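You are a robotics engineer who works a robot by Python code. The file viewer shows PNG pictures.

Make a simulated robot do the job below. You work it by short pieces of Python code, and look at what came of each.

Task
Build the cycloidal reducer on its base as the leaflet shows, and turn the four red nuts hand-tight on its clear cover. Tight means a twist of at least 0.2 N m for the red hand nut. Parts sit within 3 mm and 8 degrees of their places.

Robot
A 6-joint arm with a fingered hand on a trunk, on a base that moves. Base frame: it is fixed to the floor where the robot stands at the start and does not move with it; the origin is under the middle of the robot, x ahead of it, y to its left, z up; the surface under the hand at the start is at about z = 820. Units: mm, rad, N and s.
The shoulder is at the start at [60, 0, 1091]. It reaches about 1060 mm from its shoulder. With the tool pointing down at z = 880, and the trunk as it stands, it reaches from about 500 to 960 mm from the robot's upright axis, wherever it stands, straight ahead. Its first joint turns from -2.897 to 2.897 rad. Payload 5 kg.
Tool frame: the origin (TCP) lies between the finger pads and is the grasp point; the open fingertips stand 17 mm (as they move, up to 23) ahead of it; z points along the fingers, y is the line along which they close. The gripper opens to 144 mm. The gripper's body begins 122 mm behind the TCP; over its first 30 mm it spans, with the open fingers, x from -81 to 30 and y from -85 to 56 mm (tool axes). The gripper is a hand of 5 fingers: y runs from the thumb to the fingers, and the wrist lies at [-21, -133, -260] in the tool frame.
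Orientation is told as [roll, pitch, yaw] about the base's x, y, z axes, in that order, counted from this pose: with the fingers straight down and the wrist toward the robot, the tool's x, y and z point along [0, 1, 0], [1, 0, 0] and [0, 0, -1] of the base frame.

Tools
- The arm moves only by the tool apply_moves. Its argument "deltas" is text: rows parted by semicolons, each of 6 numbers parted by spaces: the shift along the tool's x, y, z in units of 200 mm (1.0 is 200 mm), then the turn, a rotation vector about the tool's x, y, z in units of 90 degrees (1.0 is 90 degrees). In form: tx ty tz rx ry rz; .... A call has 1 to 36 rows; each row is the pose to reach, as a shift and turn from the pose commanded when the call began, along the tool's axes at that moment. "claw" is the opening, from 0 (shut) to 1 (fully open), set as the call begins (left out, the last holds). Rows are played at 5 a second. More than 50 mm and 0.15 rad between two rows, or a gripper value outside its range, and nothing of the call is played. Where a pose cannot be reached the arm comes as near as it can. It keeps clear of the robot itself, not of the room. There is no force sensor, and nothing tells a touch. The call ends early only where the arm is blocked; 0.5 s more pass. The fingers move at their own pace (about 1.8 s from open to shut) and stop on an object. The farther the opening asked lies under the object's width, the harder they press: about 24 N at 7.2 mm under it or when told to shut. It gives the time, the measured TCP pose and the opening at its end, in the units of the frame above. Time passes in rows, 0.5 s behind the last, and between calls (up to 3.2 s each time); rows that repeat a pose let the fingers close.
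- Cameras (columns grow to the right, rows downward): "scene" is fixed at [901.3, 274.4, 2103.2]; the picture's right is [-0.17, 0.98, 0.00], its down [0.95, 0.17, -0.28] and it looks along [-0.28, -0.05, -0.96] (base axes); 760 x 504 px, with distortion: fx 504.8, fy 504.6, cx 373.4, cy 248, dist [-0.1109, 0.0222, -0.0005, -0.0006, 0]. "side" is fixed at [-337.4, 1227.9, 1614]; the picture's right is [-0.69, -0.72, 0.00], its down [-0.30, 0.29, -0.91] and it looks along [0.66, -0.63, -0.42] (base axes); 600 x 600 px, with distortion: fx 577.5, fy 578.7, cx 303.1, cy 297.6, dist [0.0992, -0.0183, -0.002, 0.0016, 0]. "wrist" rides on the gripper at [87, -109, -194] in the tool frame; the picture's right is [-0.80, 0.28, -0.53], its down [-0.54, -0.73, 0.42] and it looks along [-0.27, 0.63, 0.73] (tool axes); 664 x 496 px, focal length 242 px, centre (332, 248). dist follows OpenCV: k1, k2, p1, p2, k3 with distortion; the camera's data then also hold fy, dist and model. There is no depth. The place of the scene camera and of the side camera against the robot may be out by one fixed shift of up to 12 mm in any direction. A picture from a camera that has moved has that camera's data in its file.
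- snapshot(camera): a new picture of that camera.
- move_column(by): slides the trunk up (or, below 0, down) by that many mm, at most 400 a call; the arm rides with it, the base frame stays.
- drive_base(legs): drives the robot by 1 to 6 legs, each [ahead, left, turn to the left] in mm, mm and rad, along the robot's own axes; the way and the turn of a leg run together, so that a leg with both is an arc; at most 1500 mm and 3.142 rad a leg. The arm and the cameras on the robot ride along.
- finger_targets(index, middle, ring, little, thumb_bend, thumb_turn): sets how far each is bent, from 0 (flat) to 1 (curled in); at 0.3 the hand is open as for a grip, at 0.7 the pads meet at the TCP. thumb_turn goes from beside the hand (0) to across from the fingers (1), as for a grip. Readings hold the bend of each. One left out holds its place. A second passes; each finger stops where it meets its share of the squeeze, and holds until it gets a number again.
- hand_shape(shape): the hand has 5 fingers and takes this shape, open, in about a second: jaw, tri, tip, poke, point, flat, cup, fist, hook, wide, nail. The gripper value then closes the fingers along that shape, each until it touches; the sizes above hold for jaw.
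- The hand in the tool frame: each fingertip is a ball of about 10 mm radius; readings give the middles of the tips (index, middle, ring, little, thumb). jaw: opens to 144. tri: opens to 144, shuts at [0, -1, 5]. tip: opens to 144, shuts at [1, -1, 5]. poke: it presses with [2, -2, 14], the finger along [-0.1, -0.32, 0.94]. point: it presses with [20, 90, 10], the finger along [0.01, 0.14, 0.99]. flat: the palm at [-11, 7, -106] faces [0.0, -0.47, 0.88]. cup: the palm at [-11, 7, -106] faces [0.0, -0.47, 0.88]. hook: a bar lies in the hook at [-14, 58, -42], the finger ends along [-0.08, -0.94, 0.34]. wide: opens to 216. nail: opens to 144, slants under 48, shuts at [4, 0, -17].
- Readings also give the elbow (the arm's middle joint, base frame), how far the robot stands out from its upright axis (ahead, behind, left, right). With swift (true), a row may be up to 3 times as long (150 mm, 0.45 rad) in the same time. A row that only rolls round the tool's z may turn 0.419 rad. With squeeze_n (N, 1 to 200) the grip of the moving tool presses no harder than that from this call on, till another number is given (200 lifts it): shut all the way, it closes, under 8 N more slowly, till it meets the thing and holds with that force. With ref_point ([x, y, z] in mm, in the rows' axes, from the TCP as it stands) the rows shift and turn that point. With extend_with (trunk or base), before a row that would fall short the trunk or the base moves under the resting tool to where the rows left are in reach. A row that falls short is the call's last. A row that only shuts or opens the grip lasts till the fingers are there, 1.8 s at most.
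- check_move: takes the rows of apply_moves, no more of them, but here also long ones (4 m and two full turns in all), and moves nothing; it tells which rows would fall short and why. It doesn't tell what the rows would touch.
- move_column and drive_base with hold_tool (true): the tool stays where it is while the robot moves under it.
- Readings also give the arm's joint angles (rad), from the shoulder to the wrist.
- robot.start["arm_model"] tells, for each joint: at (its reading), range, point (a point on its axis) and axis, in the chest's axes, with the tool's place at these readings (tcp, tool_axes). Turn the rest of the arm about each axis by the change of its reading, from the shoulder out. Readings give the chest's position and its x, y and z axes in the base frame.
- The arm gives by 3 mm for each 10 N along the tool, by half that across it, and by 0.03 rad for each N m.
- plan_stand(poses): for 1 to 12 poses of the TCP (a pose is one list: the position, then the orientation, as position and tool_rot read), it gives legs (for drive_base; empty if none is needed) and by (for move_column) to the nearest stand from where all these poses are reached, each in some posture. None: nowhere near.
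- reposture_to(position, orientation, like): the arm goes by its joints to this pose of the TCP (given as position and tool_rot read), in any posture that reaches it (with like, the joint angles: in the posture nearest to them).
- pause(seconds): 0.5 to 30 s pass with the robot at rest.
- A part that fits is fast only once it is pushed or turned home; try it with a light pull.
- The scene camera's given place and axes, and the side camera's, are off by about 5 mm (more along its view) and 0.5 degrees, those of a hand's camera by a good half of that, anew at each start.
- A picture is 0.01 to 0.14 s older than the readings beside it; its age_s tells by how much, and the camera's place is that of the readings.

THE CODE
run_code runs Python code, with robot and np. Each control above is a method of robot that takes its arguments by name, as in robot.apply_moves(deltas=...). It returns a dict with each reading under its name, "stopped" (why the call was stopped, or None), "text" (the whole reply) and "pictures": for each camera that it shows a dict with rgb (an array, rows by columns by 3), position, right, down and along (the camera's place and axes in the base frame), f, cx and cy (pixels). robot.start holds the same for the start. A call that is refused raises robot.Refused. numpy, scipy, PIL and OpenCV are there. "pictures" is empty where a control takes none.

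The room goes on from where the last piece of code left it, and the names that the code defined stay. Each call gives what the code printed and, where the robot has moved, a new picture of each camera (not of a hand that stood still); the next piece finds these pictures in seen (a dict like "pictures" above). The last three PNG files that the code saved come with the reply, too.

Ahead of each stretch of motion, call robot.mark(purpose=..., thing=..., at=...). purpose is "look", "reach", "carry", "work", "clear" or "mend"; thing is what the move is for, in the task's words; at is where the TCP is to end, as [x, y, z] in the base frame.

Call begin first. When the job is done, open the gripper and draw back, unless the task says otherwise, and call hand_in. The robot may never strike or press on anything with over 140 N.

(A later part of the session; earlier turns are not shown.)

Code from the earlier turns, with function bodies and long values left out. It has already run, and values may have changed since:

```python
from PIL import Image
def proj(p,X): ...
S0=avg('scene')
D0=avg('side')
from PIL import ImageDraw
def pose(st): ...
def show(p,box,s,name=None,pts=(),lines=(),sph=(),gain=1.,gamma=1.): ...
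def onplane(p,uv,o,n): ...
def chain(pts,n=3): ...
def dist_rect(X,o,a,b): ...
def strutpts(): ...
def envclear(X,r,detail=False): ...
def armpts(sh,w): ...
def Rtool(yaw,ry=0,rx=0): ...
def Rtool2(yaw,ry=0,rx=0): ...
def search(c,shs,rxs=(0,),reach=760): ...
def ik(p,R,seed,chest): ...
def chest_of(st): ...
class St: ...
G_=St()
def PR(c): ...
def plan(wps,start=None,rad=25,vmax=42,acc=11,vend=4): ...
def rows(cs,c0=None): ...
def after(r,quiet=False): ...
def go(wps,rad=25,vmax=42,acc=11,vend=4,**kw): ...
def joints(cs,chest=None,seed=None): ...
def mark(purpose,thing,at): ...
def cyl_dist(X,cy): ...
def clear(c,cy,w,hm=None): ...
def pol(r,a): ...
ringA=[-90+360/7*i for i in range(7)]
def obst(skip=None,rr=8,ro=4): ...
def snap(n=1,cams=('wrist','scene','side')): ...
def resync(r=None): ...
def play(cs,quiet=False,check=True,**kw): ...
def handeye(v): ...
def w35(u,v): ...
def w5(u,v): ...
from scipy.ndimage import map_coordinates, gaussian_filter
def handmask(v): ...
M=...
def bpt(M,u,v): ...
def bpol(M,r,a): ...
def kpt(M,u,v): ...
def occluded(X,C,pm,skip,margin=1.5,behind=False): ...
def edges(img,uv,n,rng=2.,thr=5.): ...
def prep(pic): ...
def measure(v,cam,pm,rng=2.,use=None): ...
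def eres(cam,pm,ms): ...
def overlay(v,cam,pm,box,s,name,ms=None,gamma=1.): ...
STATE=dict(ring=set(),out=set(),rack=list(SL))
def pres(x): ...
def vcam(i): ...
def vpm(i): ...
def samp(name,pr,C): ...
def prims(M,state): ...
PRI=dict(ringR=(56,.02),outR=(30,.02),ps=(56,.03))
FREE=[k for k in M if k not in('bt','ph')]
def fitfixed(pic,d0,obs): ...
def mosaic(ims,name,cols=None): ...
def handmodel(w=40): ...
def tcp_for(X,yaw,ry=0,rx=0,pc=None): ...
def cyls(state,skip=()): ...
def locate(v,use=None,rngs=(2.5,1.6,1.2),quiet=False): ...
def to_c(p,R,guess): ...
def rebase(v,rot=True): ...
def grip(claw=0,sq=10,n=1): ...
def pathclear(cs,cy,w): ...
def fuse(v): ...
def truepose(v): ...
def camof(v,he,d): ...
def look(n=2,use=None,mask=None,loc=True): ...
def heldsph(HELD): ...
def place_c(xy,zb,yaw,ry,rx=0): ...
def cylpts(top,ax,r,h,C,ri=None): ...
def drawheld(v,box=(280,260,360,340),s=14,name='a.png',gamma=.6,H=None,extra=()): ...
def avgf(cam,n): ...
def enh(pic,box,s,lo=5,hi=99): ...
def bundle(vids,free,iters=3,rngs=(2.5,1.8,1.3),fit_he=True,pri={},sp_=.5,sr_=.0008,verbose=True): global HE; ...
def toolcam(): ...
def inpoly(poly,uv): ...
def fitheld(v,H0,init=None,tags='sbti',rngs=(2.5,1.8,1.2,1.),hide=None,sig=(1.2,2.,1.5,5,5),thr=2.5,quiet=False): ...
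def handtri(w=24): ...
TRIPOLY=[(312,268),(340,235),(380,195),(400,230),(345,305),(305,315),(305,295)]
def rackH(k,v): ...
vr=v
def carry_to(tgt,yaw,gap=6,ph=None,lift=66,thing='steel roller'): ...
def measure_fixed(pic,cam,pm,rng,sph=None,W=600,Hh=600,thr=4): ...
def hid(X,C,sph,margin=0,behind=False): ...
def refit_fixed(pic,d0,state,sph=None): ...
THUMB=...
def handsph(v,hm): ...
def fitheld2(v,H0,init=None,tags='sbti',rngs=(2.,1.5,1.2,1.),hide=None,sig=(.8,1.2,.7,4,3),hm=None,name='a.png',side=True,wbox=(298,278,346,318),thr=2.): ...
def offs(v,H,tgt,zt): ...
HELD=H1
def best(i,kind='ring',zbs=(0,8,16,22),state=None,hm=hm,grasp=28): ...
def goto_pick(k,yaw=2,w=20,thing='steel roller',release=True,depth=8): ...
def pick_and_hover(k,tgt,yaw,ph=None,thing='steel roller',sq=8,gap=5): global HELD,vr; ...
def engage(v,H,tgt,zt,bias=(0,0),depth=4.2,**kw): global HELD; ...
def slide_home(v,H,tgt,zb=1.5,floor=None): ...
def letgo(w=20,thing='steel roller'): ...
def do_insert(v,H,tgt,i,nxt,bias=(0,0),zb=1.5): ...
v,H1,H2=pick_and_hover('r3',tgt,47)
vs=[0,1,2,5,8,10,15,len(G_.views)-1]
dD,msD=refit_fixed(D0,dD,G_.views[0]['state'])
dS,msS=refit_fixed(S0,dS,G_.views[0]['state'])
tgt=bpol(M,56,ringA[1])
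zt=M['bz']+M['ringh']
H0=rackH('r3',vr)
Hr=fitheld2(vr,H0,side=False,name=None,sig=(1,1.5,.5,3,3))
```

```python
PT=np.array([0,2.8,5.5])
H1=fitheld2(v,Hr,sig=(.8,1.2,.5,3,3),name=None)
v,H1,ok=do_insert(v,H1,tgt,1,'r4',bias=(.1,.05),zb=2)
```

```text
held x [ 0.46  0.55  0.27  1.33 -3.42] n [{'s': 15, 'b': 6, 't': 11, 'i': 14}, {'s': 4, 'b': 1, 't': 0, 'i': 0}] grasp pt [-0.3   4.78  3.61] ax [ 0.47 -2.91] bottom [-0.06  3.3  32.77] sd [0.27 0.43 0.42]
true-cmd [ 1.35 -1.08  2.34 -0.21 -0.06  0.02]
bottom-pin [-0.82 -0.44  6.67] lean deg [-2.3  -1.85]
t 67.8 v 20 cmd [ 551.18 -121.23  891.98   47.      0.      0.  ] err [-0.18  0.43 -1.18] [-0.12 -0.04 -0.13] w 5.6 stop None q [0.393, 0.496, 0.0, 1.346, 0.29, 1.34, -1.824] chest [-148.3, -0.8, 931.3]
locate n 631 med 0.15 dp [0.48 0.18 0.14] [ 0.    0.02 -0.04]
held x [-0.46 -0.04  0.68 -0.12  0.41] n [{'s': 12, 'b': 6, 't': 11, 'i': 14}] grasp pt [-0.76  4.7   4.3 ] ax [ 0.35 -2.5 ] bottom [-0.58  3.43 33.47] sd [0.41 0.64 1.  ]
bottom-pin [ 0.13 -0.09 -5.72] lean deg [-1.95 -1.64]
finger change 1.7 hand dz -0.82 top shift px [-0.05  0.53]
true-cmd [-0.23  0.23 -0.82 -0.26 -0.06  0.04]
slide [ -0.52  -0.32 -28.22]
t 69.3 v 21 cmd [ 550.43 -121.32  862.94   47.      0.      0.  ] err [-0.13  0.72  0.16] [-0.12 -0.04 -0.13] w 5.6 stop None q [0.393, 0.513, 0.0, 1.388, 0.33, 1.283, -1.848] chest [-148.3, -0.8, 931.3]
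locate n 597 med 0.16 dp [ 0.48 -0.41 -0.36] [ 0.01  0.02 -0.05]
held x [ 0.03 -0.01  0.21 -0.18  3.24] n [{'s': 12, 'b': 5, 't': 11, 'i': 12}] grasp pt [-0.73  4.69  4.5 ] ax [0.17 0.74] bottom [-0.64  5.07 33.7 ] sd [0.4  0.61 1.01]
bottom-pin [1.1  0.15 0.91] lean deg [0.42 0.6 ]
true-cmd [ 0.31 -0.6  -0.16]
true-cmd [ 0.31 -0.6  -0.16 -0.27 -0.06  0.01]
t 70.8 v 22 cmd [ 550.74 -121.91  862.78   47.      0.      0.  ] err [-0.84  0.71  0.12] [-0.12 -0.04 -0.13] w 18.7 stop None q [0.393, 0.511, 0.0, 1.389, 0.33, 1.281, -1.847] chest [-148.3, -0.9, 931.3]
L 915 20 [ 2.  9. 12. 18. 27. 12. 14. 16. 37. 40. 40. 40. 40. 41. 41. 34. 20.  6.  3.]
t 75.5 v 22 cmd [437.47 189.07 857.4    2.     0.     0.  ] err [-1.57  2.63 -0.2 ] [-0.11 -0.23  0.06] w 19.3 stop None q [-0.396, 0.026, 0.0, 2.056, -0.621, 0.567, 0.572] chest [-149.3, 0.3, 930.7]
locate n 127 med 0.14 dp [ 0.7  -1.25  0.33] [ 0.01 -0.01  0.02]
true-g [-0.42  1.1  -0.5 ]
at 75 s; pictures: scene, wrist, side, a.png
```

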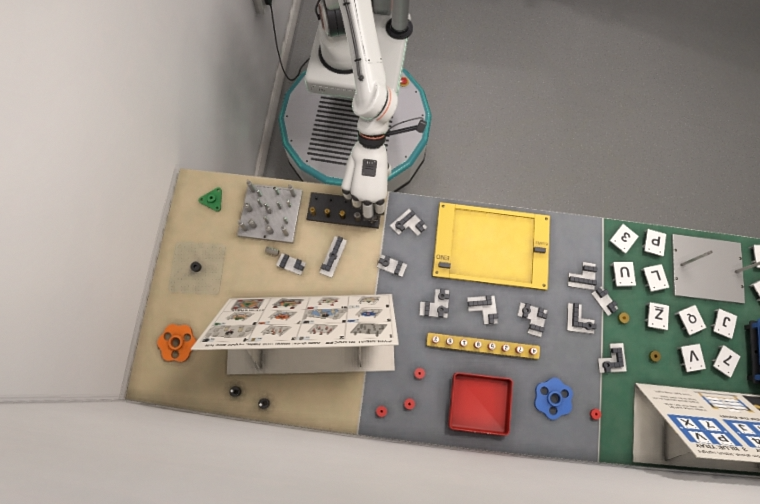

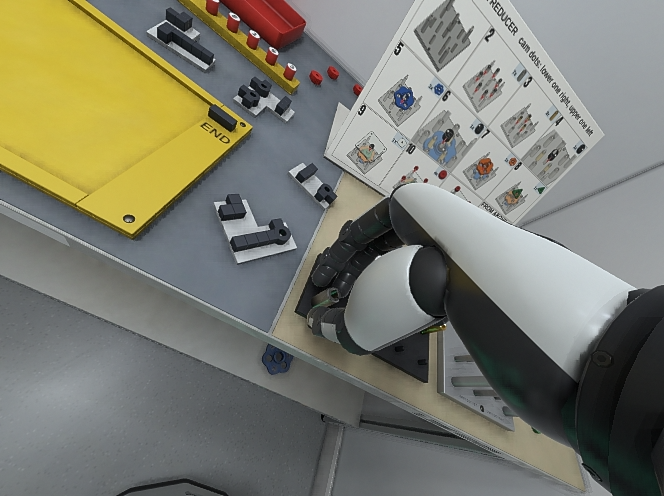

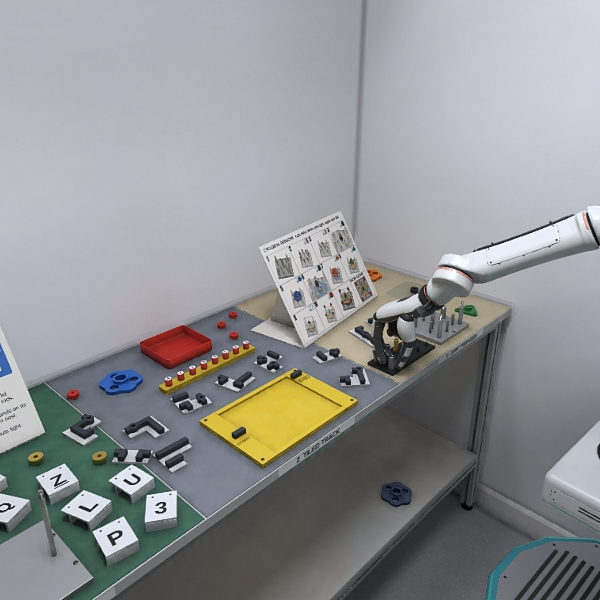

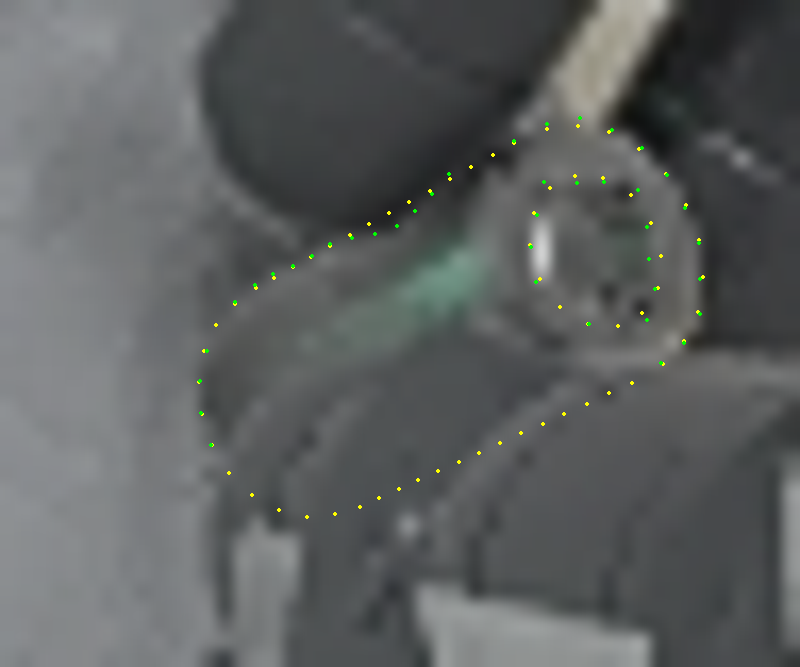

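```python
def pick_and_hover(k,tgt,yaw,ph=None,thing='steel roller',sq=8,gap=5):
    global HELD,vr
    grip(0,sq);vr=look(6,mask=[TRIPOLY]);rebase(vr,rot=False)
    H0=rackH(k,vr);print('rack pos in tool',H0['top']+7*H0['ax'])
    HELD=fitheld2(vr,H0,side=False,name='b.png',init=[0,0,0,0,0],sig=(1,1.5,.5,3,3))
    STATE['rack'].remove(k)
    hv=carry_to(tgt,yaw,gap=gap,ph=ph,thing=thing);print(G_.st['fingertips'])
    v=look(10,mask=[TRIPOLY]);p,R=truepose(v);print('true-cmd',p-G_.c[:3])
    zt=M['bz']+(M['ringh'] if ph is None else ph)
    Hs=[]
    for tags,sd_ in(('sbti',True),('sbti',False),('sbt',True),('sbt',False)):
        H=fitheld2(v,HELD,tags=tags,sig=(.8,1.2,.5,3,3),side=sd_,name='a.png' if not Hs else None);offs(v,H,tgt,zt);Hs.append(H)
    H=dict(Hs[0]);w=np.array([.4,.1,.3,.2]);H['top']=w@np.array([h['top'] for h in Hs]);H['ax']=w@np.array([h['ax'] for h in Hs])
    return v,H
tgt=bpol(M,56,ringA[4]);v,H1=pick_and_hover('r4',tgt,52)
```

```text
t 76.6 v 23 cmd [437.47 189.07 857.4    2.     0.     0.  ] err [-1.47  2.63  0.2 ] [-0.11 -0.06  0.23] w 5.2 stop None q [-0.396, 0.024, 0.0, 2.056, -0.62, 0.567, 0.571] chest [-149.3, 0.3, 930.7]
[12.6, 8.8, 6.5] [0.6, -15.6, 5.0]
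locate n 128 med 0.16 dp [ 0.62 -1.41  0.23] [ 0.02 -0.    0.01]
true-cmd [-0.43  0.99 -0.08  0.21 -0.14 -0.23]
rack pos in tool [-1.01  3.18  4.44]
held x [-0.12 -0.24  0.06 -1.85 -0.16] n [{'s': 13, 'b': 5, 't': 10, 'i': 13}] grasp pt [-1.13  2.94  4.49] ax [-1.71 -0.39] bottom [-2.    2.74 33.68] sd [0.37 0.61 0.48]
lift 66 17 [12. 20. 30. 36. 41. 38. 38. 35. 35. 34. 30. 22. 12. 13. 13.  9.]
t 80.6 v 24 cmd [478.33 -37.69 902.09  52.     0.     0.  ] err [-0.23  0.59  1.41] [-0.18  0.14 -0.15] w 6.9 stop None q [0.3, 0.251, 0.0, 1.662, 0.335, 1.272, -1.848] chest [-148.6, -0.9, 931.1]
[[12.1, 9.0, 5.1], [-13.0, 15.2, 5.4], [-35.3, -5.6, -92.1], [-51.6, -8.1, -99.6], [0.4, -13.5, 4.3]]
locate n 506 med 0.14 dp [ 0.64 -0.17 -0.31] [-0.   -0.    0.05]
true-cmd [1.17 0.04 0.31]
held x [ 0.02 -0.93 -0.04  0.29 -3.58] n [{'s': 13, 'b': 5, 't': 9, 'i': 12}, {'s': 2, 'b': 2, 't': 0, 'i': 0}] grasp pt [-1.11  2.01  4.45] ax [-1.42 -3.96] bottom [-1.83 -0.01 33.57] sd [0.28 0.43 0.43]
bottom-pin [-0.73 -2.06  5.41] lean deg [-1.43 -4.08]
held x [-0.29 -0.27  0.   -1.24 -0.27] n [{'s': 12, 'b': 4, 't': 7, 'i': 13}] grasp pt [-1.42  2.67  4.49] ax [-2.95 -0.66] bottom [-2.92  2.33 33.65] sd [0.32 0.62 0.47]
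bottom-pin [ 1.58 -0.89  5.33] lean deg [ 1.81 -2.42]
held x [-1.57 -0.24 -0.63  2.04 -1.95] n [{'s': 14, 'b': 4, 't': 10, 'i': 0}, {'s': 2, 'b': 3, 't': 0, 'i': 0}] grasp pt [-2.68  2.7   3.82] ax [ 0.33 -2.34] bottom [-2.52  1.5  32.99] sd [0.33 0.59 0.44]
bottom-pin [ 0.75 -1.29  5.99] lean deg [-1.8  -1.73]
held x [-1.72  0.03 -0.31  1.5  -0.5 ] n [{'s': 14, 'b': 4, 't': 10, 'i': 0}] grasp pt [-2.84  2.96  4.13] ax [-0.22 -0.89] bottom [-2.95  2.51 33.33] sd [0.34 0.6  0.46]
bottom-pin [ 1.71 -0.77  5.65] lean deg [-0.49 -0.92]
at 81 s; pictures: scene, wrist, side, b.png, a.png
```

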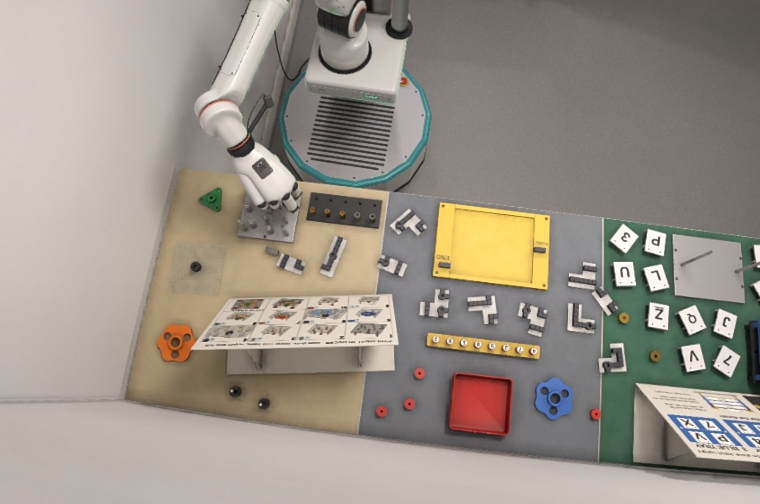

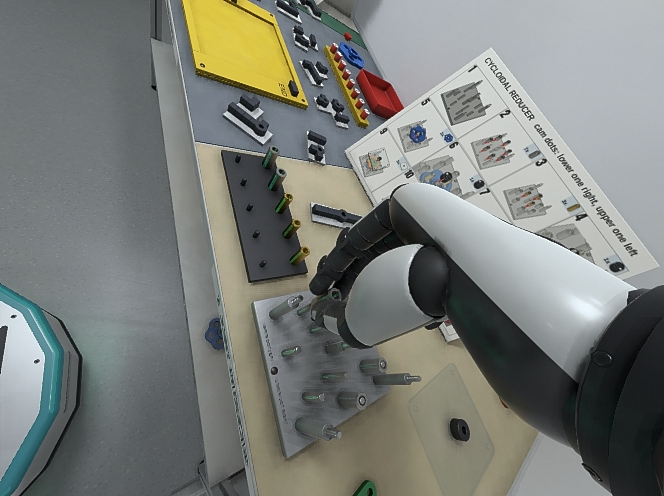

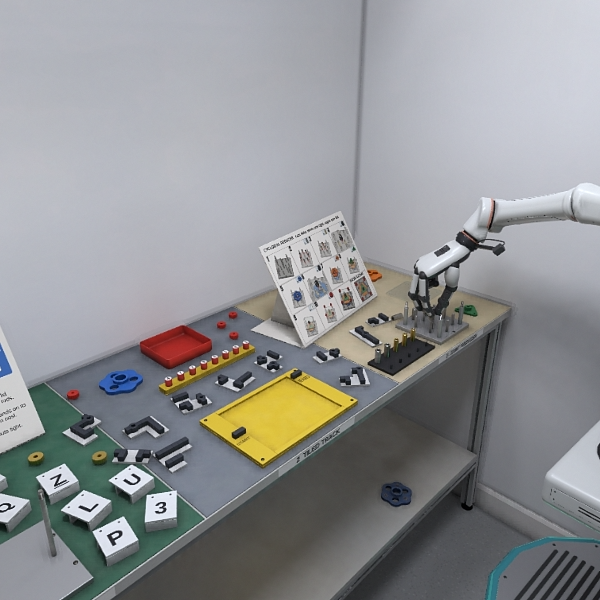

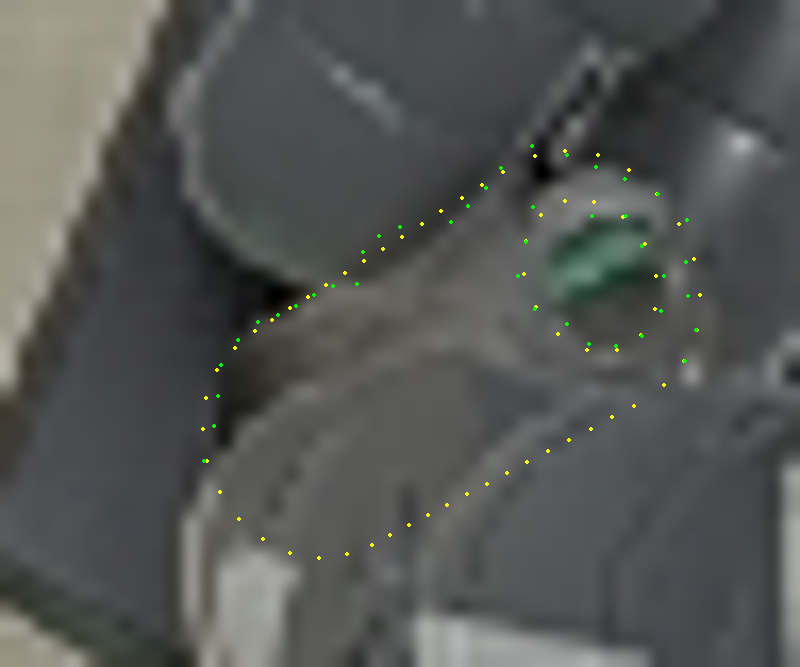

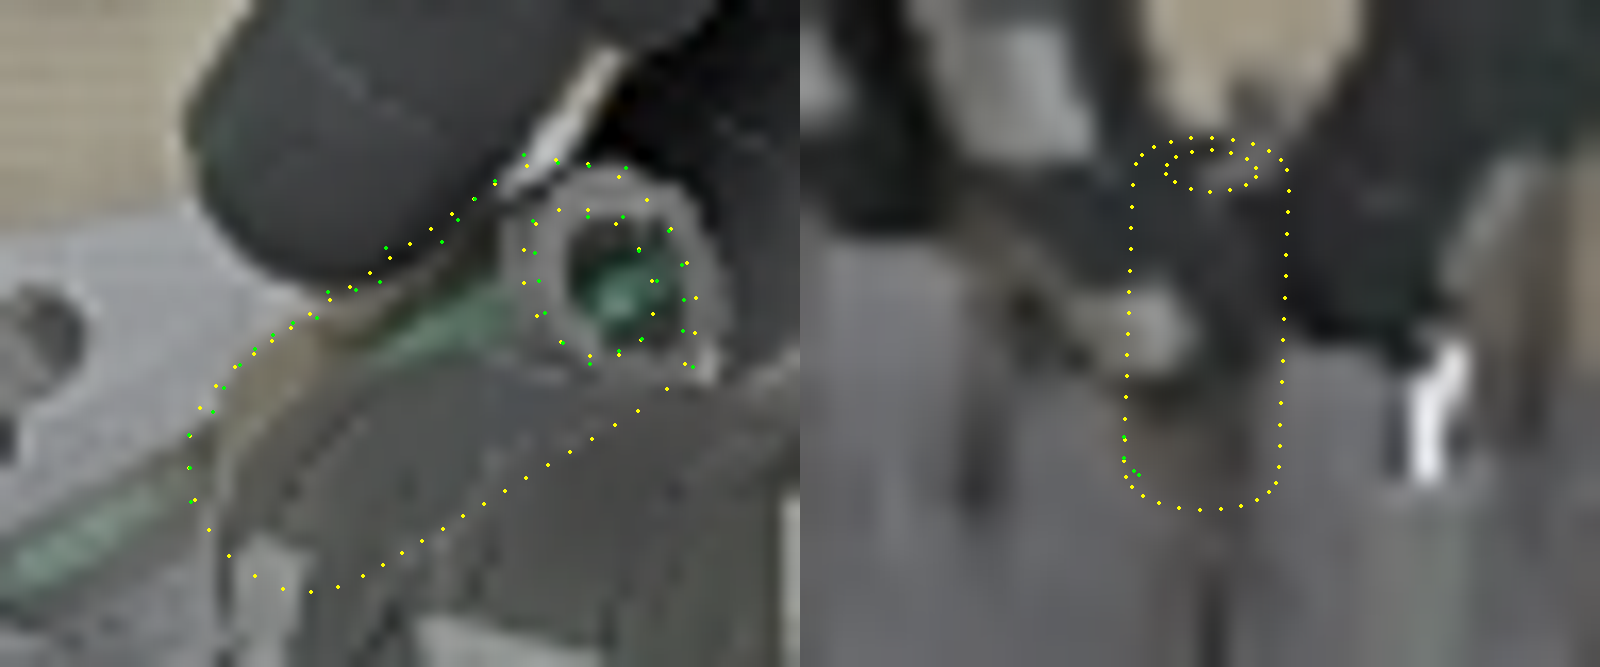

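```python
enh(v['w'],(298,280,348,320),26,5,80).save('b.png')
zt=M['bz']+M['ringh']
for init in([-2.2,0,0,0,0],[-2.2,0,0,-2,0],[-2,0,0,0,-2]):
  for tags,sd_ in(('sbti',False),('sbt',False)):
    H=fitheld2(v,HELD,init=init,tags=tags,sig=(2,2,.5,4,4),side=sd_,rngs=(1.4,1.2,1.,1.),name='a.png' if init[3]==0 and init[4]==0 and tags=='sbti' else None);offs(v,H,tgt,zt)
enh(v['d'],(410,298,445,333),30,5,95).save('c.png')
```

```text
held x [-2.15  0.44  0.06  2.69 -2.27] n [{'s': 14, 'b': 4, 't': 10, 'i': 14}] grasp pt [-3.28  3.37  4.49] ax [ 0.97 -2.65] bottom [-2.78  2.02 33.65] sd [0.35 0.62 0.48]
bottom-pin [ 1.28 -1.05  5.33] lean deg [-2.51 -1.58]
held x [-1.91  0.22 -0.07  1.76 -0.72] n [{'s': 14, 'b': 4, 't': 10, 'i': 0}] grasp pt [-3.04  3.16  4.37] ax [ 0.05 -1.11] bottom [-3.01  2.59 33.56] sd [0.35 0.62 0.48]
bottom-pin [ 1.81 -0.75  5.42] lean deg [-0.83 -0.93]
held x [-2.03  0.2  -0.13 -1.15  3.17] n [{'s': 14, 'b': 2, 't': 10, 'i': 12}] grasp pt [-3.16  3.13  4.3 ] ax [-2.86  2.77] bottom [-4.61  4.54 33.43] sd [0.71 1.05 0.49]
bottom-pin [ 4.27 -0.19  5.54] lean deg [3.85 0.33]
held x [-1.98  0.24 -0.06  0.42  0.62] n [{'s': 14, 'b': 2, 't': 10, 'i': 0}] grasp pt [-3.11  3.18  4.37] ax [-1.29  0.23] bottom [-3.77  3.29 33.57] sd [0.96 1.51 0.49]
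bottom-pin [ 2.84 -0.66  5.41] lean deg [ 1.06 -0.7 ]
held x [-2.15  0.44  0.06  2.69 -2.27] n [{'s': 14, 'b': 4, 't': 10, 'i': 14}] grasp pt [-3.28  3.37  4.49] ax [ 0.97 -2.65] bottom [-2.78  2.02 33.65] sd [0.35 0.62 0.48]
bottom-pin [ 1.28 -1.05  5.33] lean deg [-2.51 -1.58]
held x [-1.91  0.22 -0.07  1.74 -0.69] n [{'s': 14, 'b': 4, 't': 10, 'i': 0}] grasp pt [-3.04  3.16  4.37] ax [ 0.03 -1.08] bottom [-3.02  2.61 33.56] sd [0.35 0.63 0.48]
bottom-pin [ 1.83 -0.74  5.42] lean deg [-0.79 -0.92]
at 81 s; pictures: b.png, a.png, c.png
```

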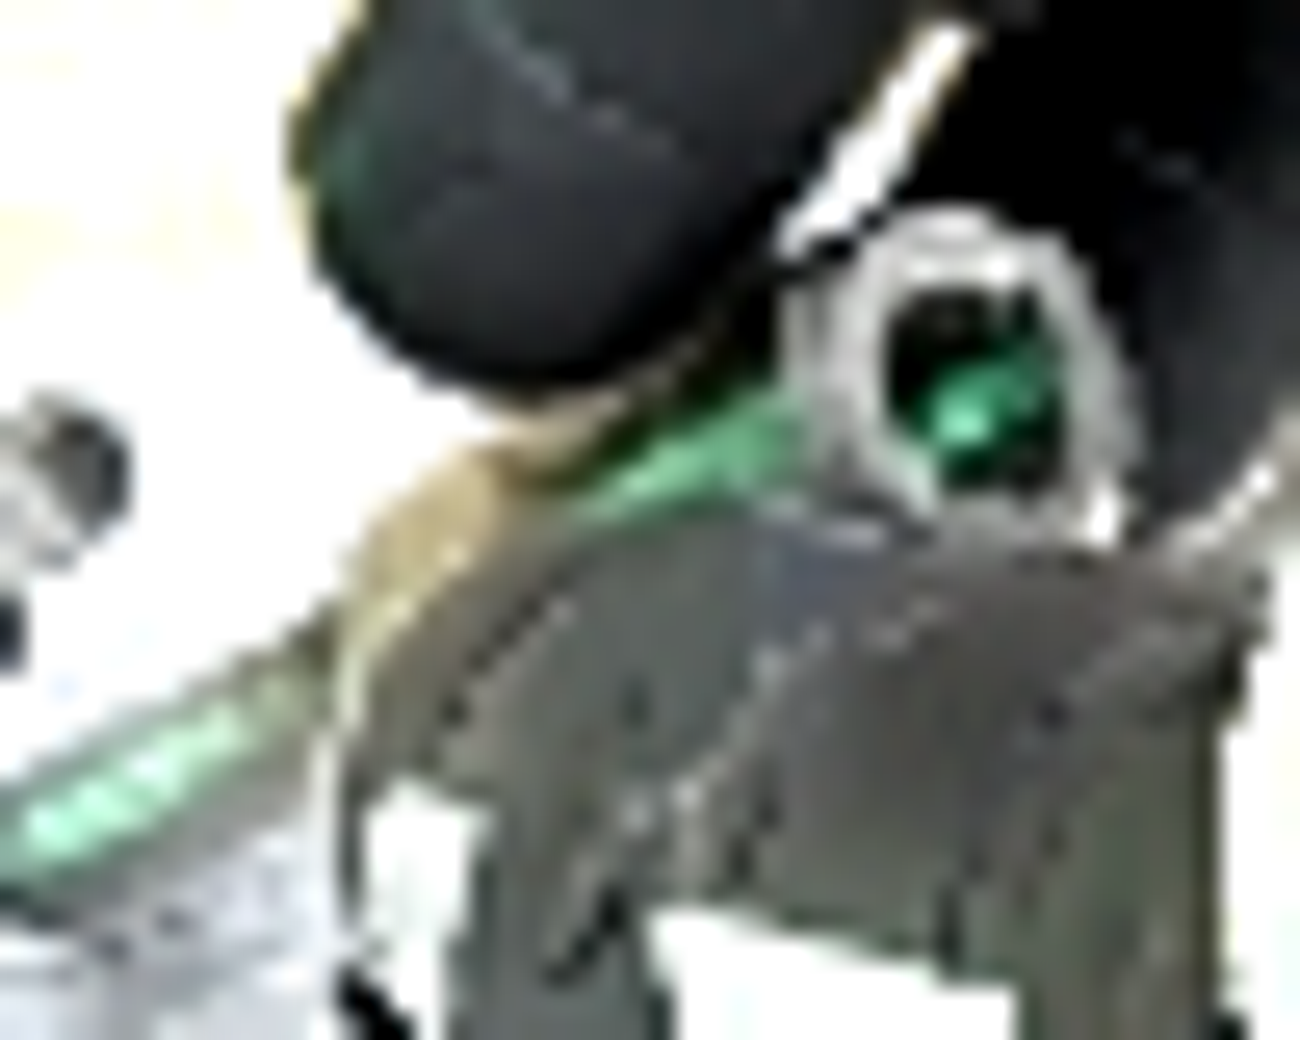

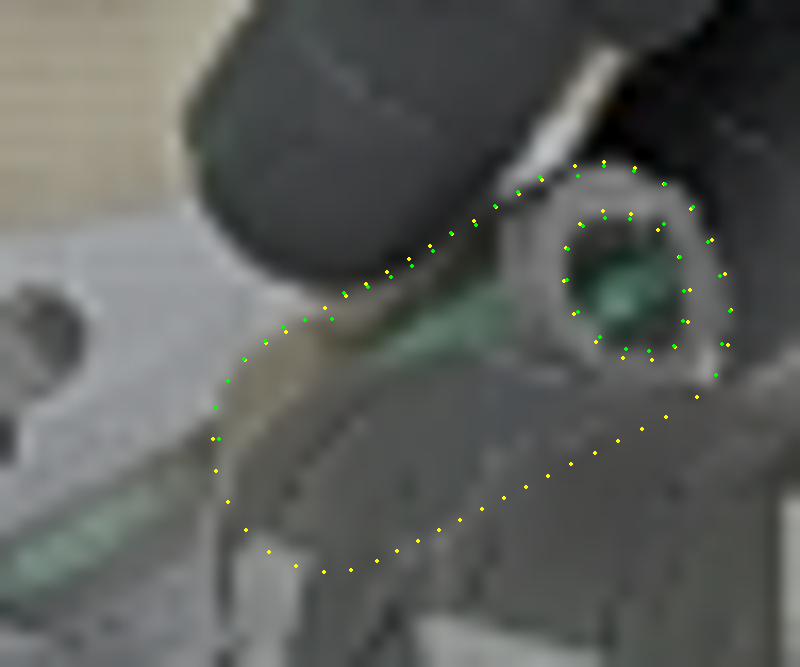

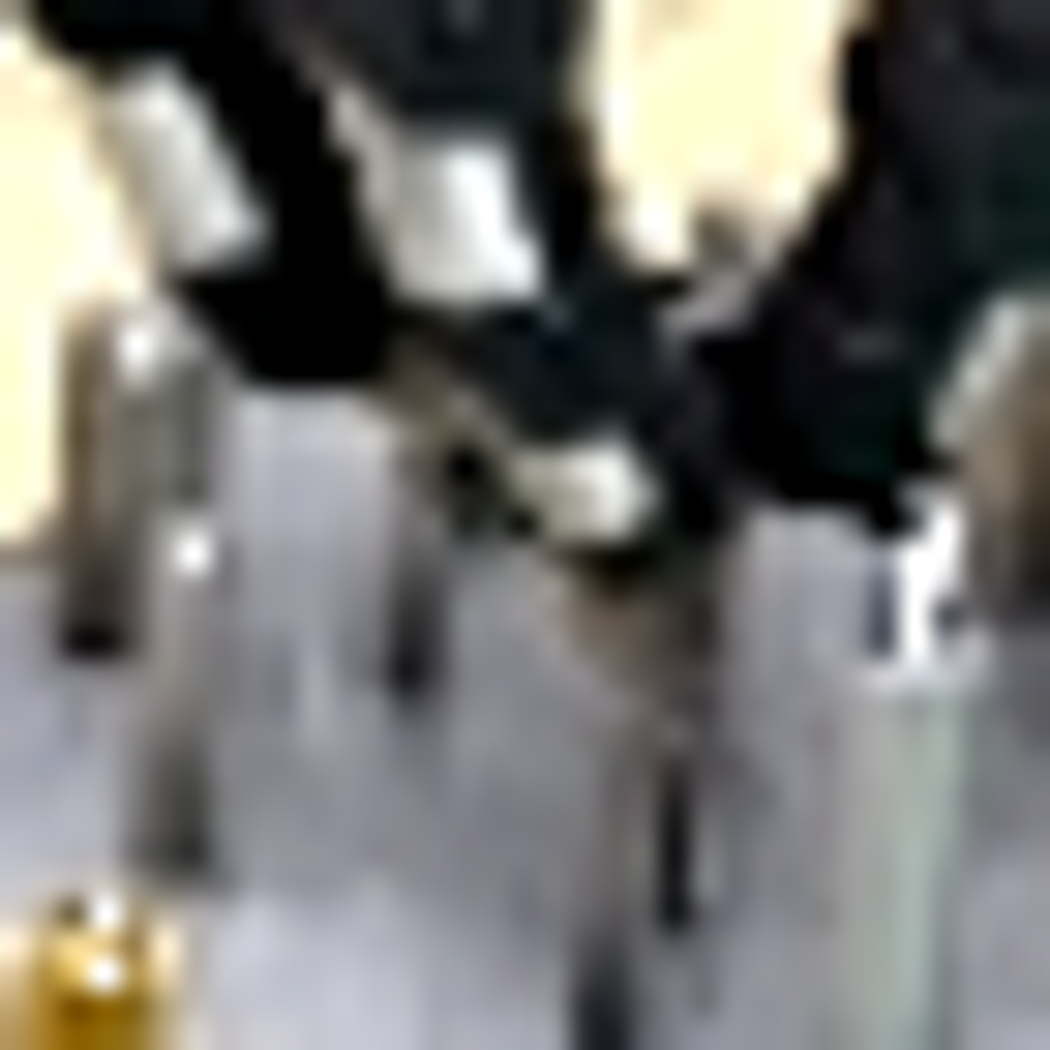

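```python
H1=fitheld2(v,HELD,init=[-2.2,0,0,0,0],sig=(2,2,.5,4,4),side=False,rngs=(1.4,1.2,1.,1.),name=None)
v,H1,ok=do_insert(v,H1,tgt,4,'r5',bias=(.2,.1),zb=2)
```

```text
held x [-2.15  0.44  0.06  2.69 -2.27] n [{'s': 14, 'b': 4, 't': 10, 'i': 14}] grasp pt [-3.28  3.37  4.49] ax [ 0.97 -2.65] bottom [-2.78  2.02 33.65] sd [0.35 0.62 0.48]
true-cmd [ 1.17  0.04  0.31 -0.05  0.03  0.13]
bottom-pin [ 1.28 -1.05  5.33] lean deg [-2.51 -1.58]
t 82.5 v 25 cmd [478.01 -36.7  892.87  52.     0.     0.  ] err [-0.81 -0.2  -0.17] [-0.22  0.1  -0.15] w 7.1 stop None q [0.3, 0.251, 0.0, 1.684, 0.351, 1.248, -1.857] chest [-148.6, -0.9, 931.1]
locate n 480 med 0.15 dp [-0.09  0.8  -0.33] [0.03 0.01 0.05]
held x [-0.1   0.13  0.12 -0.24 -0.99] n [{'s': 13, 'b': 4, 't': 10, 'i': 14}] grasp pt [-3.37  3.5   4.61] ax [ 0.74 -3.64] bottom [-3.    1.64 33.75] sd [0.52 0.82 0.99]
bottom-pin [-0.63 -0.7  -4.37] lean deg [-2.85 -2.56]
finger change 0.0 hand dz -0.08 top shift px [ 0.05 -0.15]
true-cmd [-0.41 -0.14 -0.08 -0.08 -0.07  0.13]
slide [ -0.27  -0.16 -28.97]
t 84.0 v 26 cmd [477.33 -36.99 863.82  52.     0.     0.  ] err [ 0.37 -0.51  0.58] [-0.18  0.14 -0.15] w 7.2 stop None q [0.302, 0.278, 0.0, 1.724, 0.396, 1.189, -1.887] chest [-148.6, -0.9, 931.1]
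locate n 479 med 0.16 dp [ 0.3   0.38 -0.56] [-0.01 -0.01  0.05]
held x [-0.19  0.05  0.36 -0.55 -1.  ] n [{'s': 14, 'b': 3, 't': 10, 'i': 14}] grasp pt [-3.56  3.53  4.98] ax [ 0.18 -4.64] bottom [-3.46  1.17 34.08] sd [0.68 1.06 1.02]
bottom-pin [-0.47 -1.85  1.48] lean deg [-3.08 -3.67]
true-cmd [ 0.39 -0.33 -0.09]
true-cmd [ 0.39 -0.33 -0.09 -0.07 -0.02  0.15]
t 85.5 v 27 cmd [477.72 -37.33 863.73  52.     0.     0.  ] err [-0.02 -0.07  0.77] [-0.18  0.14 -0.15] w 20.4 stop None q [0.3, 0.278, 0.0, 1.724, 0.396, 1.189, -1.887] chest [-148.6, -0.9, 931.1]
L 921 19 [ 2.  9. 12. 14. 12.  8. 18. 41. 43. 43. 42. 42. 41. 41. 36. 21.  6.  3.]
t 89.8 v 27 cmd [483.39 151.08 857.4    2.     0.     0.  ] err [-1.29  1.32 -0.3 ] [-0.18  0.11  0.18] w 20.4 stop None q [-0.278, 0.108, 0.0, 1.957, -0.466, 0.543, 0.349] chest [-149.2, 1.0, 931.2]
locate n 286 med 0.17 dp [ 0.26 -0.52 -0.2 ] [ 0.01 -0.01  0.02]
true-g [-1.09  0.74 -0.13]
at 90 s; pictures: scene, wrist, side, a.png
```

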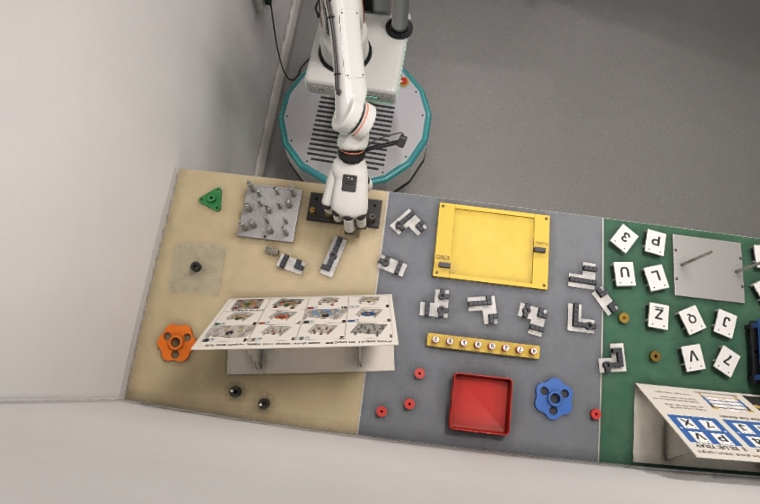

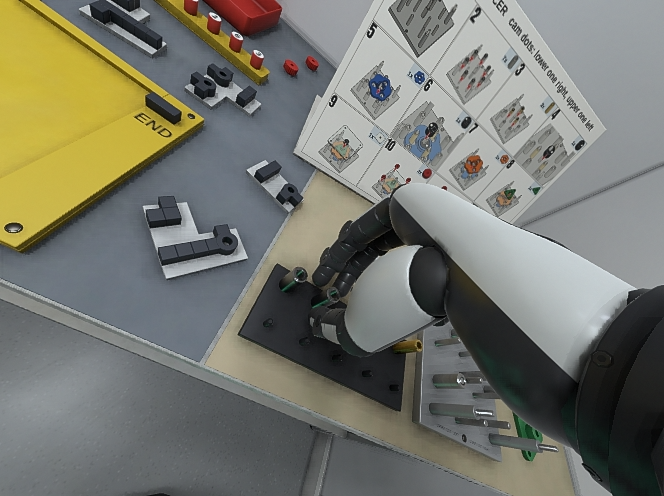

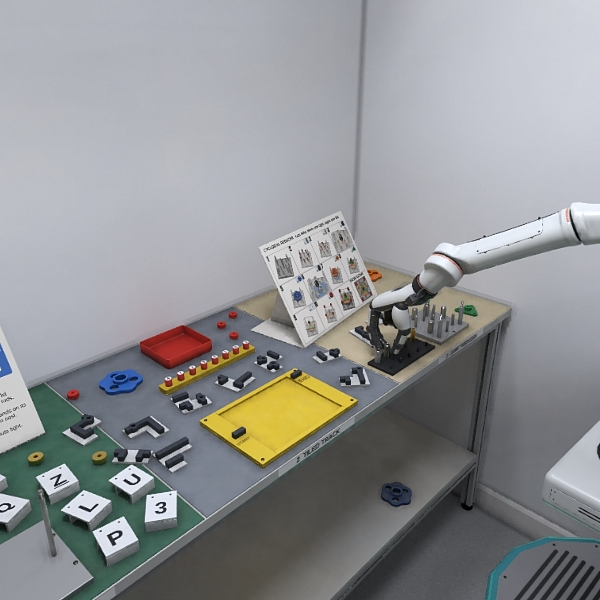

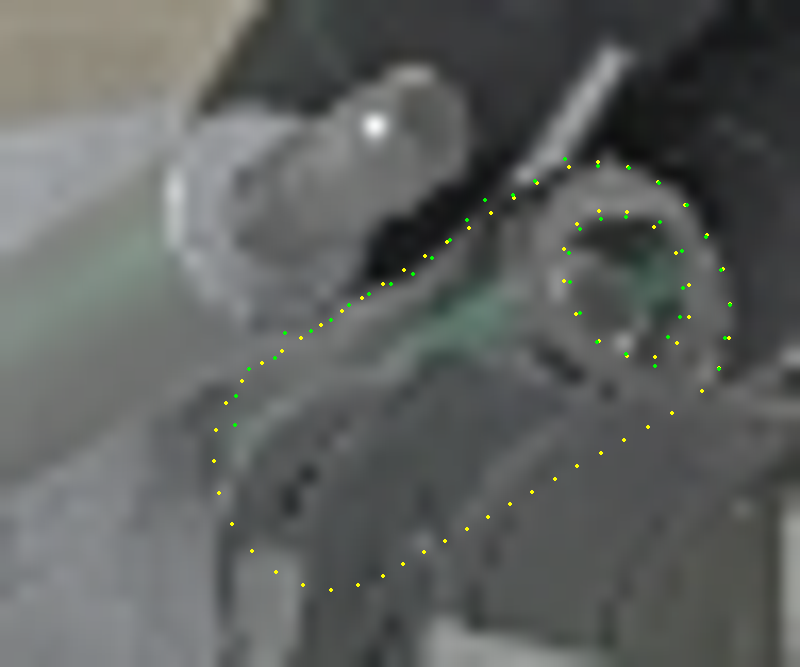

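```python
def coarse(v,H0,hide=None):
    cam=toolcam();img=np.stack([gaussian_filter(v['w']['rgb'][...,c].astype(float),.6) for c in range(3)]);gy,gx=np.gradient(np.sqrt(img+5),axis=(1,2))
    ax0=H0['ax'];e1=np.cross([0,1.,0],ax0);e1/=np.linalg.norm(e1);e2=np.cross(ax0,e1);g0=H0['top']+ax0*7;best=(-1e9,None)
    X,T,tag=cylpts(H0['top'],ax0,H0['r']-.15,H0['h'],cam['position'],H0['ri']-.3);uv=proj(cam,X);t=proj(cam,X+.2*T)-uv;t/=np.linalg.norm(t,axis=1,keepdims=True);n=np.c_[-t[:,1],t[:,0]]
    ok=~inpoly(THUMB,uv);X=X[ok];n=n[ok];s=((X-g0)@ax0)[:,None]
    for a in np.arange(-3,3.1,.5):
        for b in np.arange(-3,3.1,.5):
            for c in(-4,-2,0,2,4):
                for d in(-4,-2,0,2,4):
                    uv=proj(cam,X+a*e1+b*e2+s*np.radians(c*e1+d*e2));i=uv.round().astype(int)
                    g=np.sqrt(sum((map_coordinates(gx[k],uv.T[::-1],order=1)*n[:,0]+map_coordinates(gy[k],uv.T[::-1],order=1)*n[:,1])**2 for k in range(3)))
                    sc=np.minimum(g,1.2).sum()-.15*(a*a+b*b*.5+(c*c+d*d)/9)
                    if sc>best[0]: best=(sc,[a,b,0,c,d])
    print('coarse',best);return best[1]
def measure_held(v,H0,tgt,zt):
    init=coarse(v,H0);Hs=[]
    for tags,sd_ in(('sbti',True),('sbti',False),('sbt',True),('sbt',False)):
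        H=fitheld2(v,H0,init=init,tags=tags,sig=(1.5,1.5,.5,3,3),side=sd_,rngs=(1.4,1.2,1.,1.),name='a.png' if not Hs else None);offs(v,H,tgt,zt);Hs.append(H)
    H=dict(Hs[0]);w=np.array([.3,.2,.25,.25]);H['top']=w@np.array([h['top'] for h in Hs]);H['ax']=w@np.array([h['ax'] for h in Hs]);return H
def pick_and_hover(k,tgt,yaw,ph=None,thing='steel roller',sq=8,gap=5):
    global HELD,vr
    grip(0,sq);vr=look(6,mask=[TRIPOLY]);rebase(vr,rot=False)
    H0=rackH(k,vr);print('rack pos in tool',H0['top']+7*H0['ax'])
    HELD=fitheld2(vr,H0,side=False,name='b.png',init=coarse(vr,H0),rngs=(1.4,1.2,1.,1.),sig=(1.5,1.5,.5,3,3))
    STATE['rack'].remove(k)
    hv=carry_to(tgt,yaw,gap=gap,ph=ph,thing=thing);print(G_.st['fingertips'])
    v=look(10,mask=[TRIPOLY]);p,R=truepose(v);print('true-cmd',p-G_.c[:3])
    return v,measure_held(v,HELD,tgt,M['bz']+(M['ringh'] if ph is None else ph))
best(3,zbs=(0,4))
tgt=bpol(M,56,ringA[3]);v,H1=pick_and_hover('r5',tgt,-69)
```

```text
ring 3 zb 0 [(-70, 6.5), (110, 2.3)]
ring 3 zb 4 [(-100, 1.8), (-70, 8.3), (110, 5.8)]
t 90.9 v 28 cmd [483.39 151.08 857.4    2.     0.     0.  ] err [-1.39  1.72 -0.7 ] [-0.17  0.05  0.18] w 6.5 stop None q [-0.279, 0.108, 0.0, 1.958, -0.469, 0.543, 0.353] chest [-149.1, 1.0, 931.2]
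[11.3, 10.5, 6.2] [0.8, -15.0, 4.2]
locate n 287 med 0.18 dp [ 0.28 -0.4  -0.11] [-0.   -0.01  0.03]
true-cmd [-1.18  1.13 -0.43  0.19 -0.2   0.08]
rack pos in tool [-1.17  3.94  4.07]
coarse (np.float64(36.449800224837134), [np.float64(-0.5), np.float64(-2.0), 0, 0, 2])
held x [-0.55 -1.43  0.13 -0.3   0.17] n [{'s': 14, 'b': 5, 't': 9, 'i': 14}] grasp pt [-1.72  2.51  4.2 ] ax [-0.1   0.25] bottom [-1.77  2.64 33.4 ] sd [0.33 0.61 0.48]
lift 66 21 [12. 15. 26. 30. 31. 28. 25. 25. 29. 26. 29. 30. 30. 35. 26. 18. 14. 14. 11.  8.]
t 95.6 v 29 cmd [530.84 -31.39 901.81 -69.     0.     0.  ] err [ 0.16 -0.91 -0.41] [-0.23 -0.03 -0.04] w 4.7 stop None q [-0.154, 0.342, 0.0, 1.541, -1.094, 1.417, 1.194] chest [-148.9, 0.8, 931.2]
[[12.0, 8.7, 4.8], [-12.7, 12.9, 5.8], [-36.0, -7.3, -91.9], [-51.5, -8.2, -100.0], [-1.3, -15.2, 4.2]]
locate n 276 med 0.22 dp [0.11 0.31 0.92] [-0.03  0.03 -0.04]
true-cmd [0.25 0.28 1.2 ]
coarse (np.float64(41.749891853049476), [np.float64(-1.5), np.float64(0.0), 0, -2, 4])
held x [-0.61 -0.59 -0.15  2.15 -3.55] n [{'s': 13, 'b': 3, 't': 9, 'i': 14}, {'s': 8, 'b': 1, 't': 0, 'i': 0}] grasp pt [-2.33  1.93  4.06] ax [ 2.05 -3.29] bottom [-1.29  0.25 33.19] sd [0.29 0.46 0.42]
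bottom-pin [-0.15  2.53  6.41] lean deg [0.75 3.53]
held x [-0.93 -0.17  0.08  0.19 -0.63] n [{'s': 12, 'b': 4, 't': 9, 'i': 14}] grasp pt [-2.66  2.35  4.29] ax [ 0.1  -0.38] bottom [-2.61  2.15 33.49] sd [0.43 0.67 0.48]
bottom-pin [-0.71  0.28  6.13] lean deg [-0.03  0.11]
held x [-2.21  0.22  0.18 -1.72  3.64] n [{'s': 13, 'b': 2, 't': 9, 'i': 0}, {'s': 7, 'b': 3, 't': 0, 'i': 0}] grasp pt [-3.93  2.74  4.38] ax [-1.81  3.88] bottom [-4.85  4.72 33.49] sd [0.47 0.72 0.48]
bottom-pin [-1.89 -2.92  6.14] lean deg [-0.29 -4.55]
held x [-1.07 -0.57  0.02  0.45  0.5 ] n [{'s': 13, 'b': 4, 't': 8, 'i': 0}] grasp pt [-2.79  1.94  4.22] ax [0.35 0.75] bottom [-2.62  2.32 33.42] sd [0.6  0.92 0.48]
bottom-pin [-0.65  0.12  6.19] lean deg [ 0.6  -0.85]
at 96 s; pictures: scene, wrist, side, b.png, a.png
```

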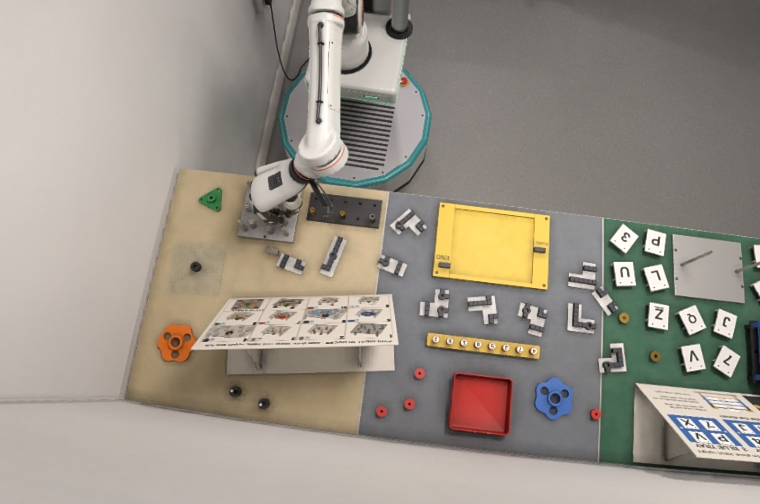

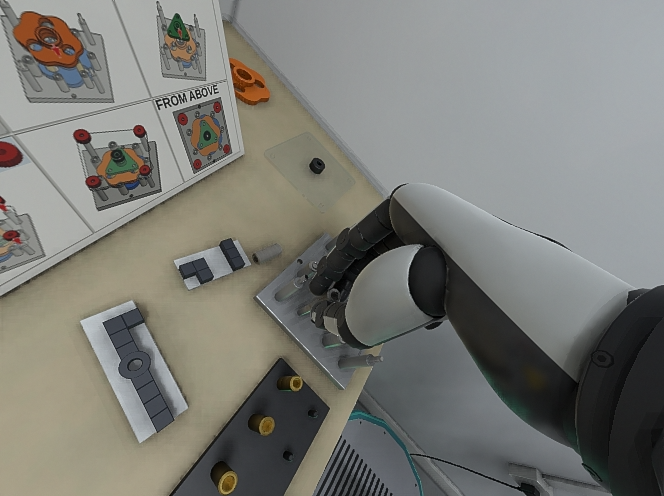

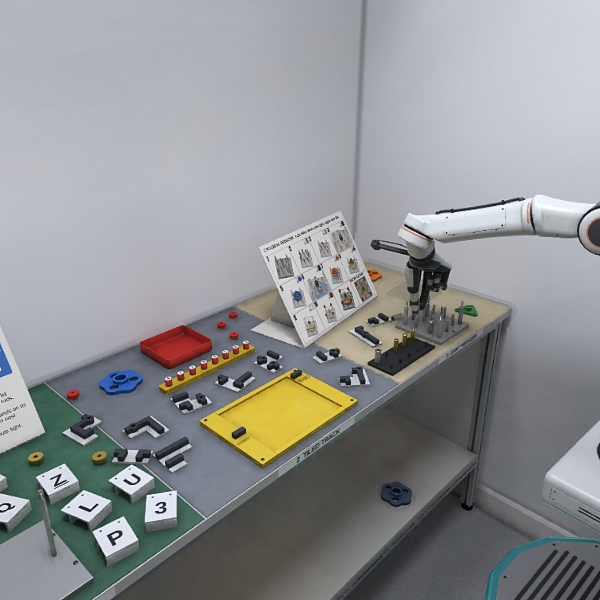

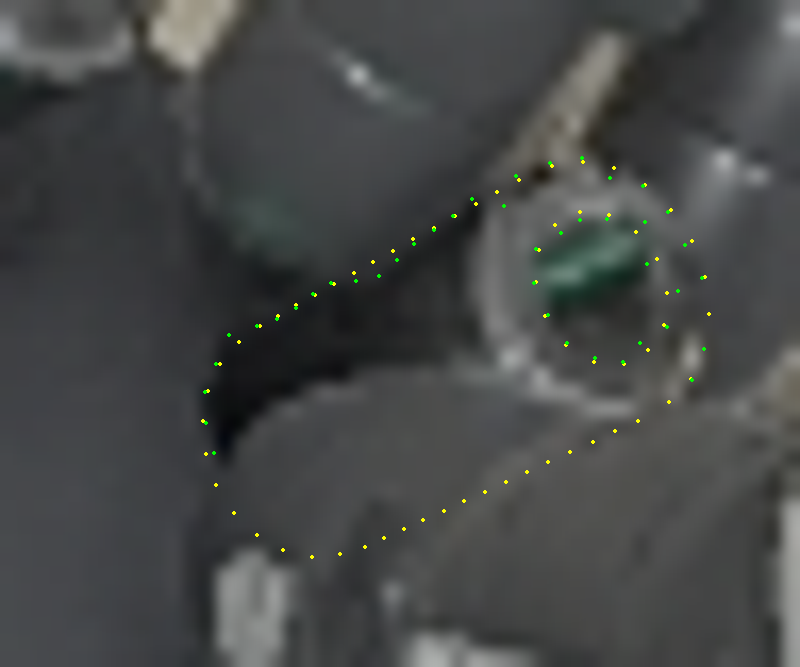

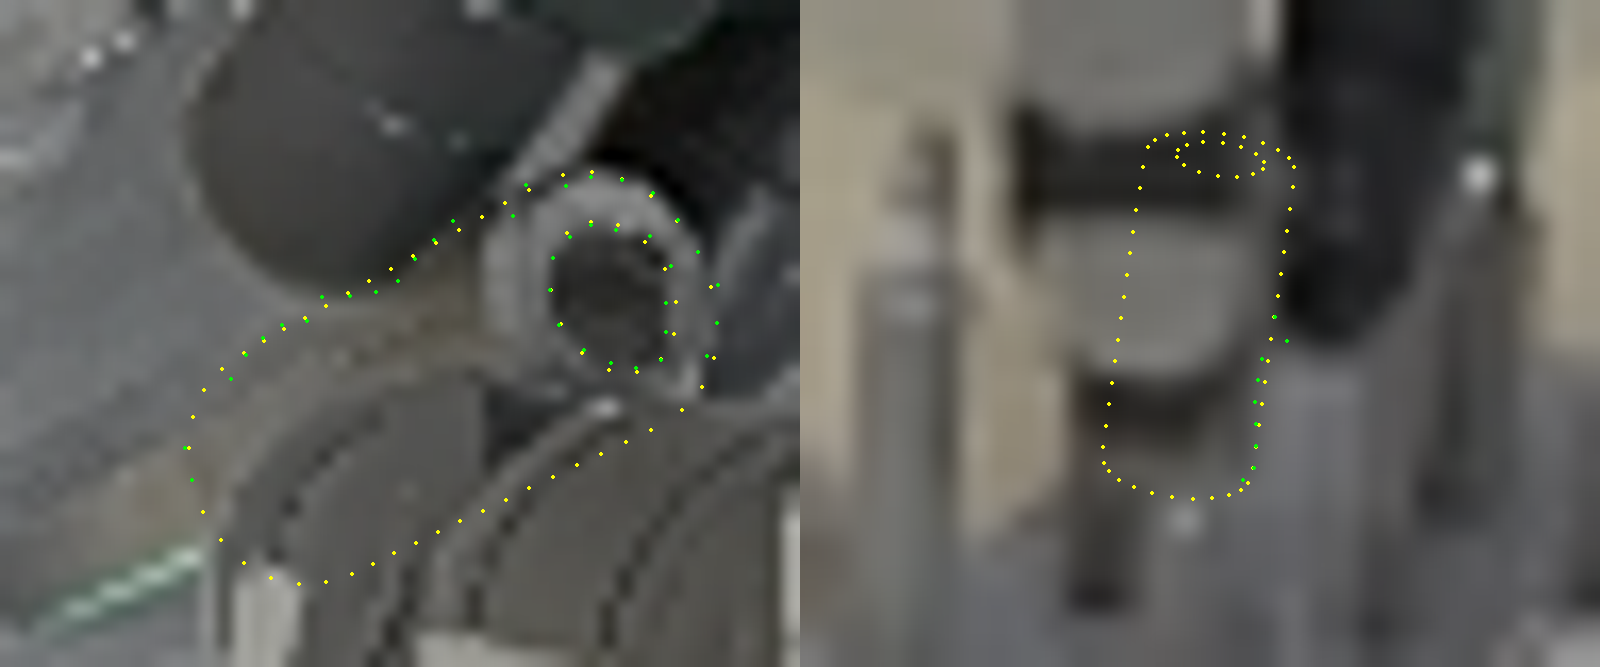

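```python
zt=M['bz']+M['ringh']
H1=fitheld2(v,HELD,init=[-1,-.3,0,.3,0],tags='sbti',sig=(1.5,1.5,.5,3,3),side=False,rngs=(1.2,1.,1.),name=None);offs(v,H1,tgt,zt)
def chroma(pic,box,s):
    a=pic['rgb'][box[1]:box[3],box[0]:box[2]].astype(float);m=a.mean(2,keepdims=True);l,h=np.percentile(m,[25,97])
    b=(m-l)/(h-l)*200+30+(a-m)*9
    return Image.fromarray(np.clip(b,0,255).astype(np.uint8)).resize(((box[2]-box[0])*s,(box[3]-box[1])*s),Image.BICUBIC)
def checkheld(v,H,box=(295,282,343,318),s=16,name='a.png'):
    a=chroma(v['w'],box,s);b=a.copy();d=ImageDraw.Draw(b);c=toolcam()
    for u in (proj(c,cylpts(H['top'],H['ax'],H['r']-.15,H['h'],c['position'],H['ri'])[0])+.5-box[:2])*s: d.ellipse([u[0]-1.5,u[1]-1.5,u[0]+1.5,u[1]+1.5],fill=(255,0,0))
    mosaic([a,b],name)
checkheld(v,H1)
overlay(v,vcam(-1),vpm(-1),(200,225,400,425),6,'b.png',v['ms'],gamma=.7)
```

```text
held x [-0.94 -0.17  0.08  0.19 -0.62] n [{'s': 12, 'b': 4, 't': 9, 'i': 14}] grasp pt [-2.66  2.35  4.29] ax [ 0.1  -0.37] bottom [-2.61  2.16 33.49] sd [0.43 0.66 0.48]
bottom-pin [-0.71  0.27  6.13] lean deg [-0.03  0.1 ]
at 96 s; pictures: a.png, b.png
```

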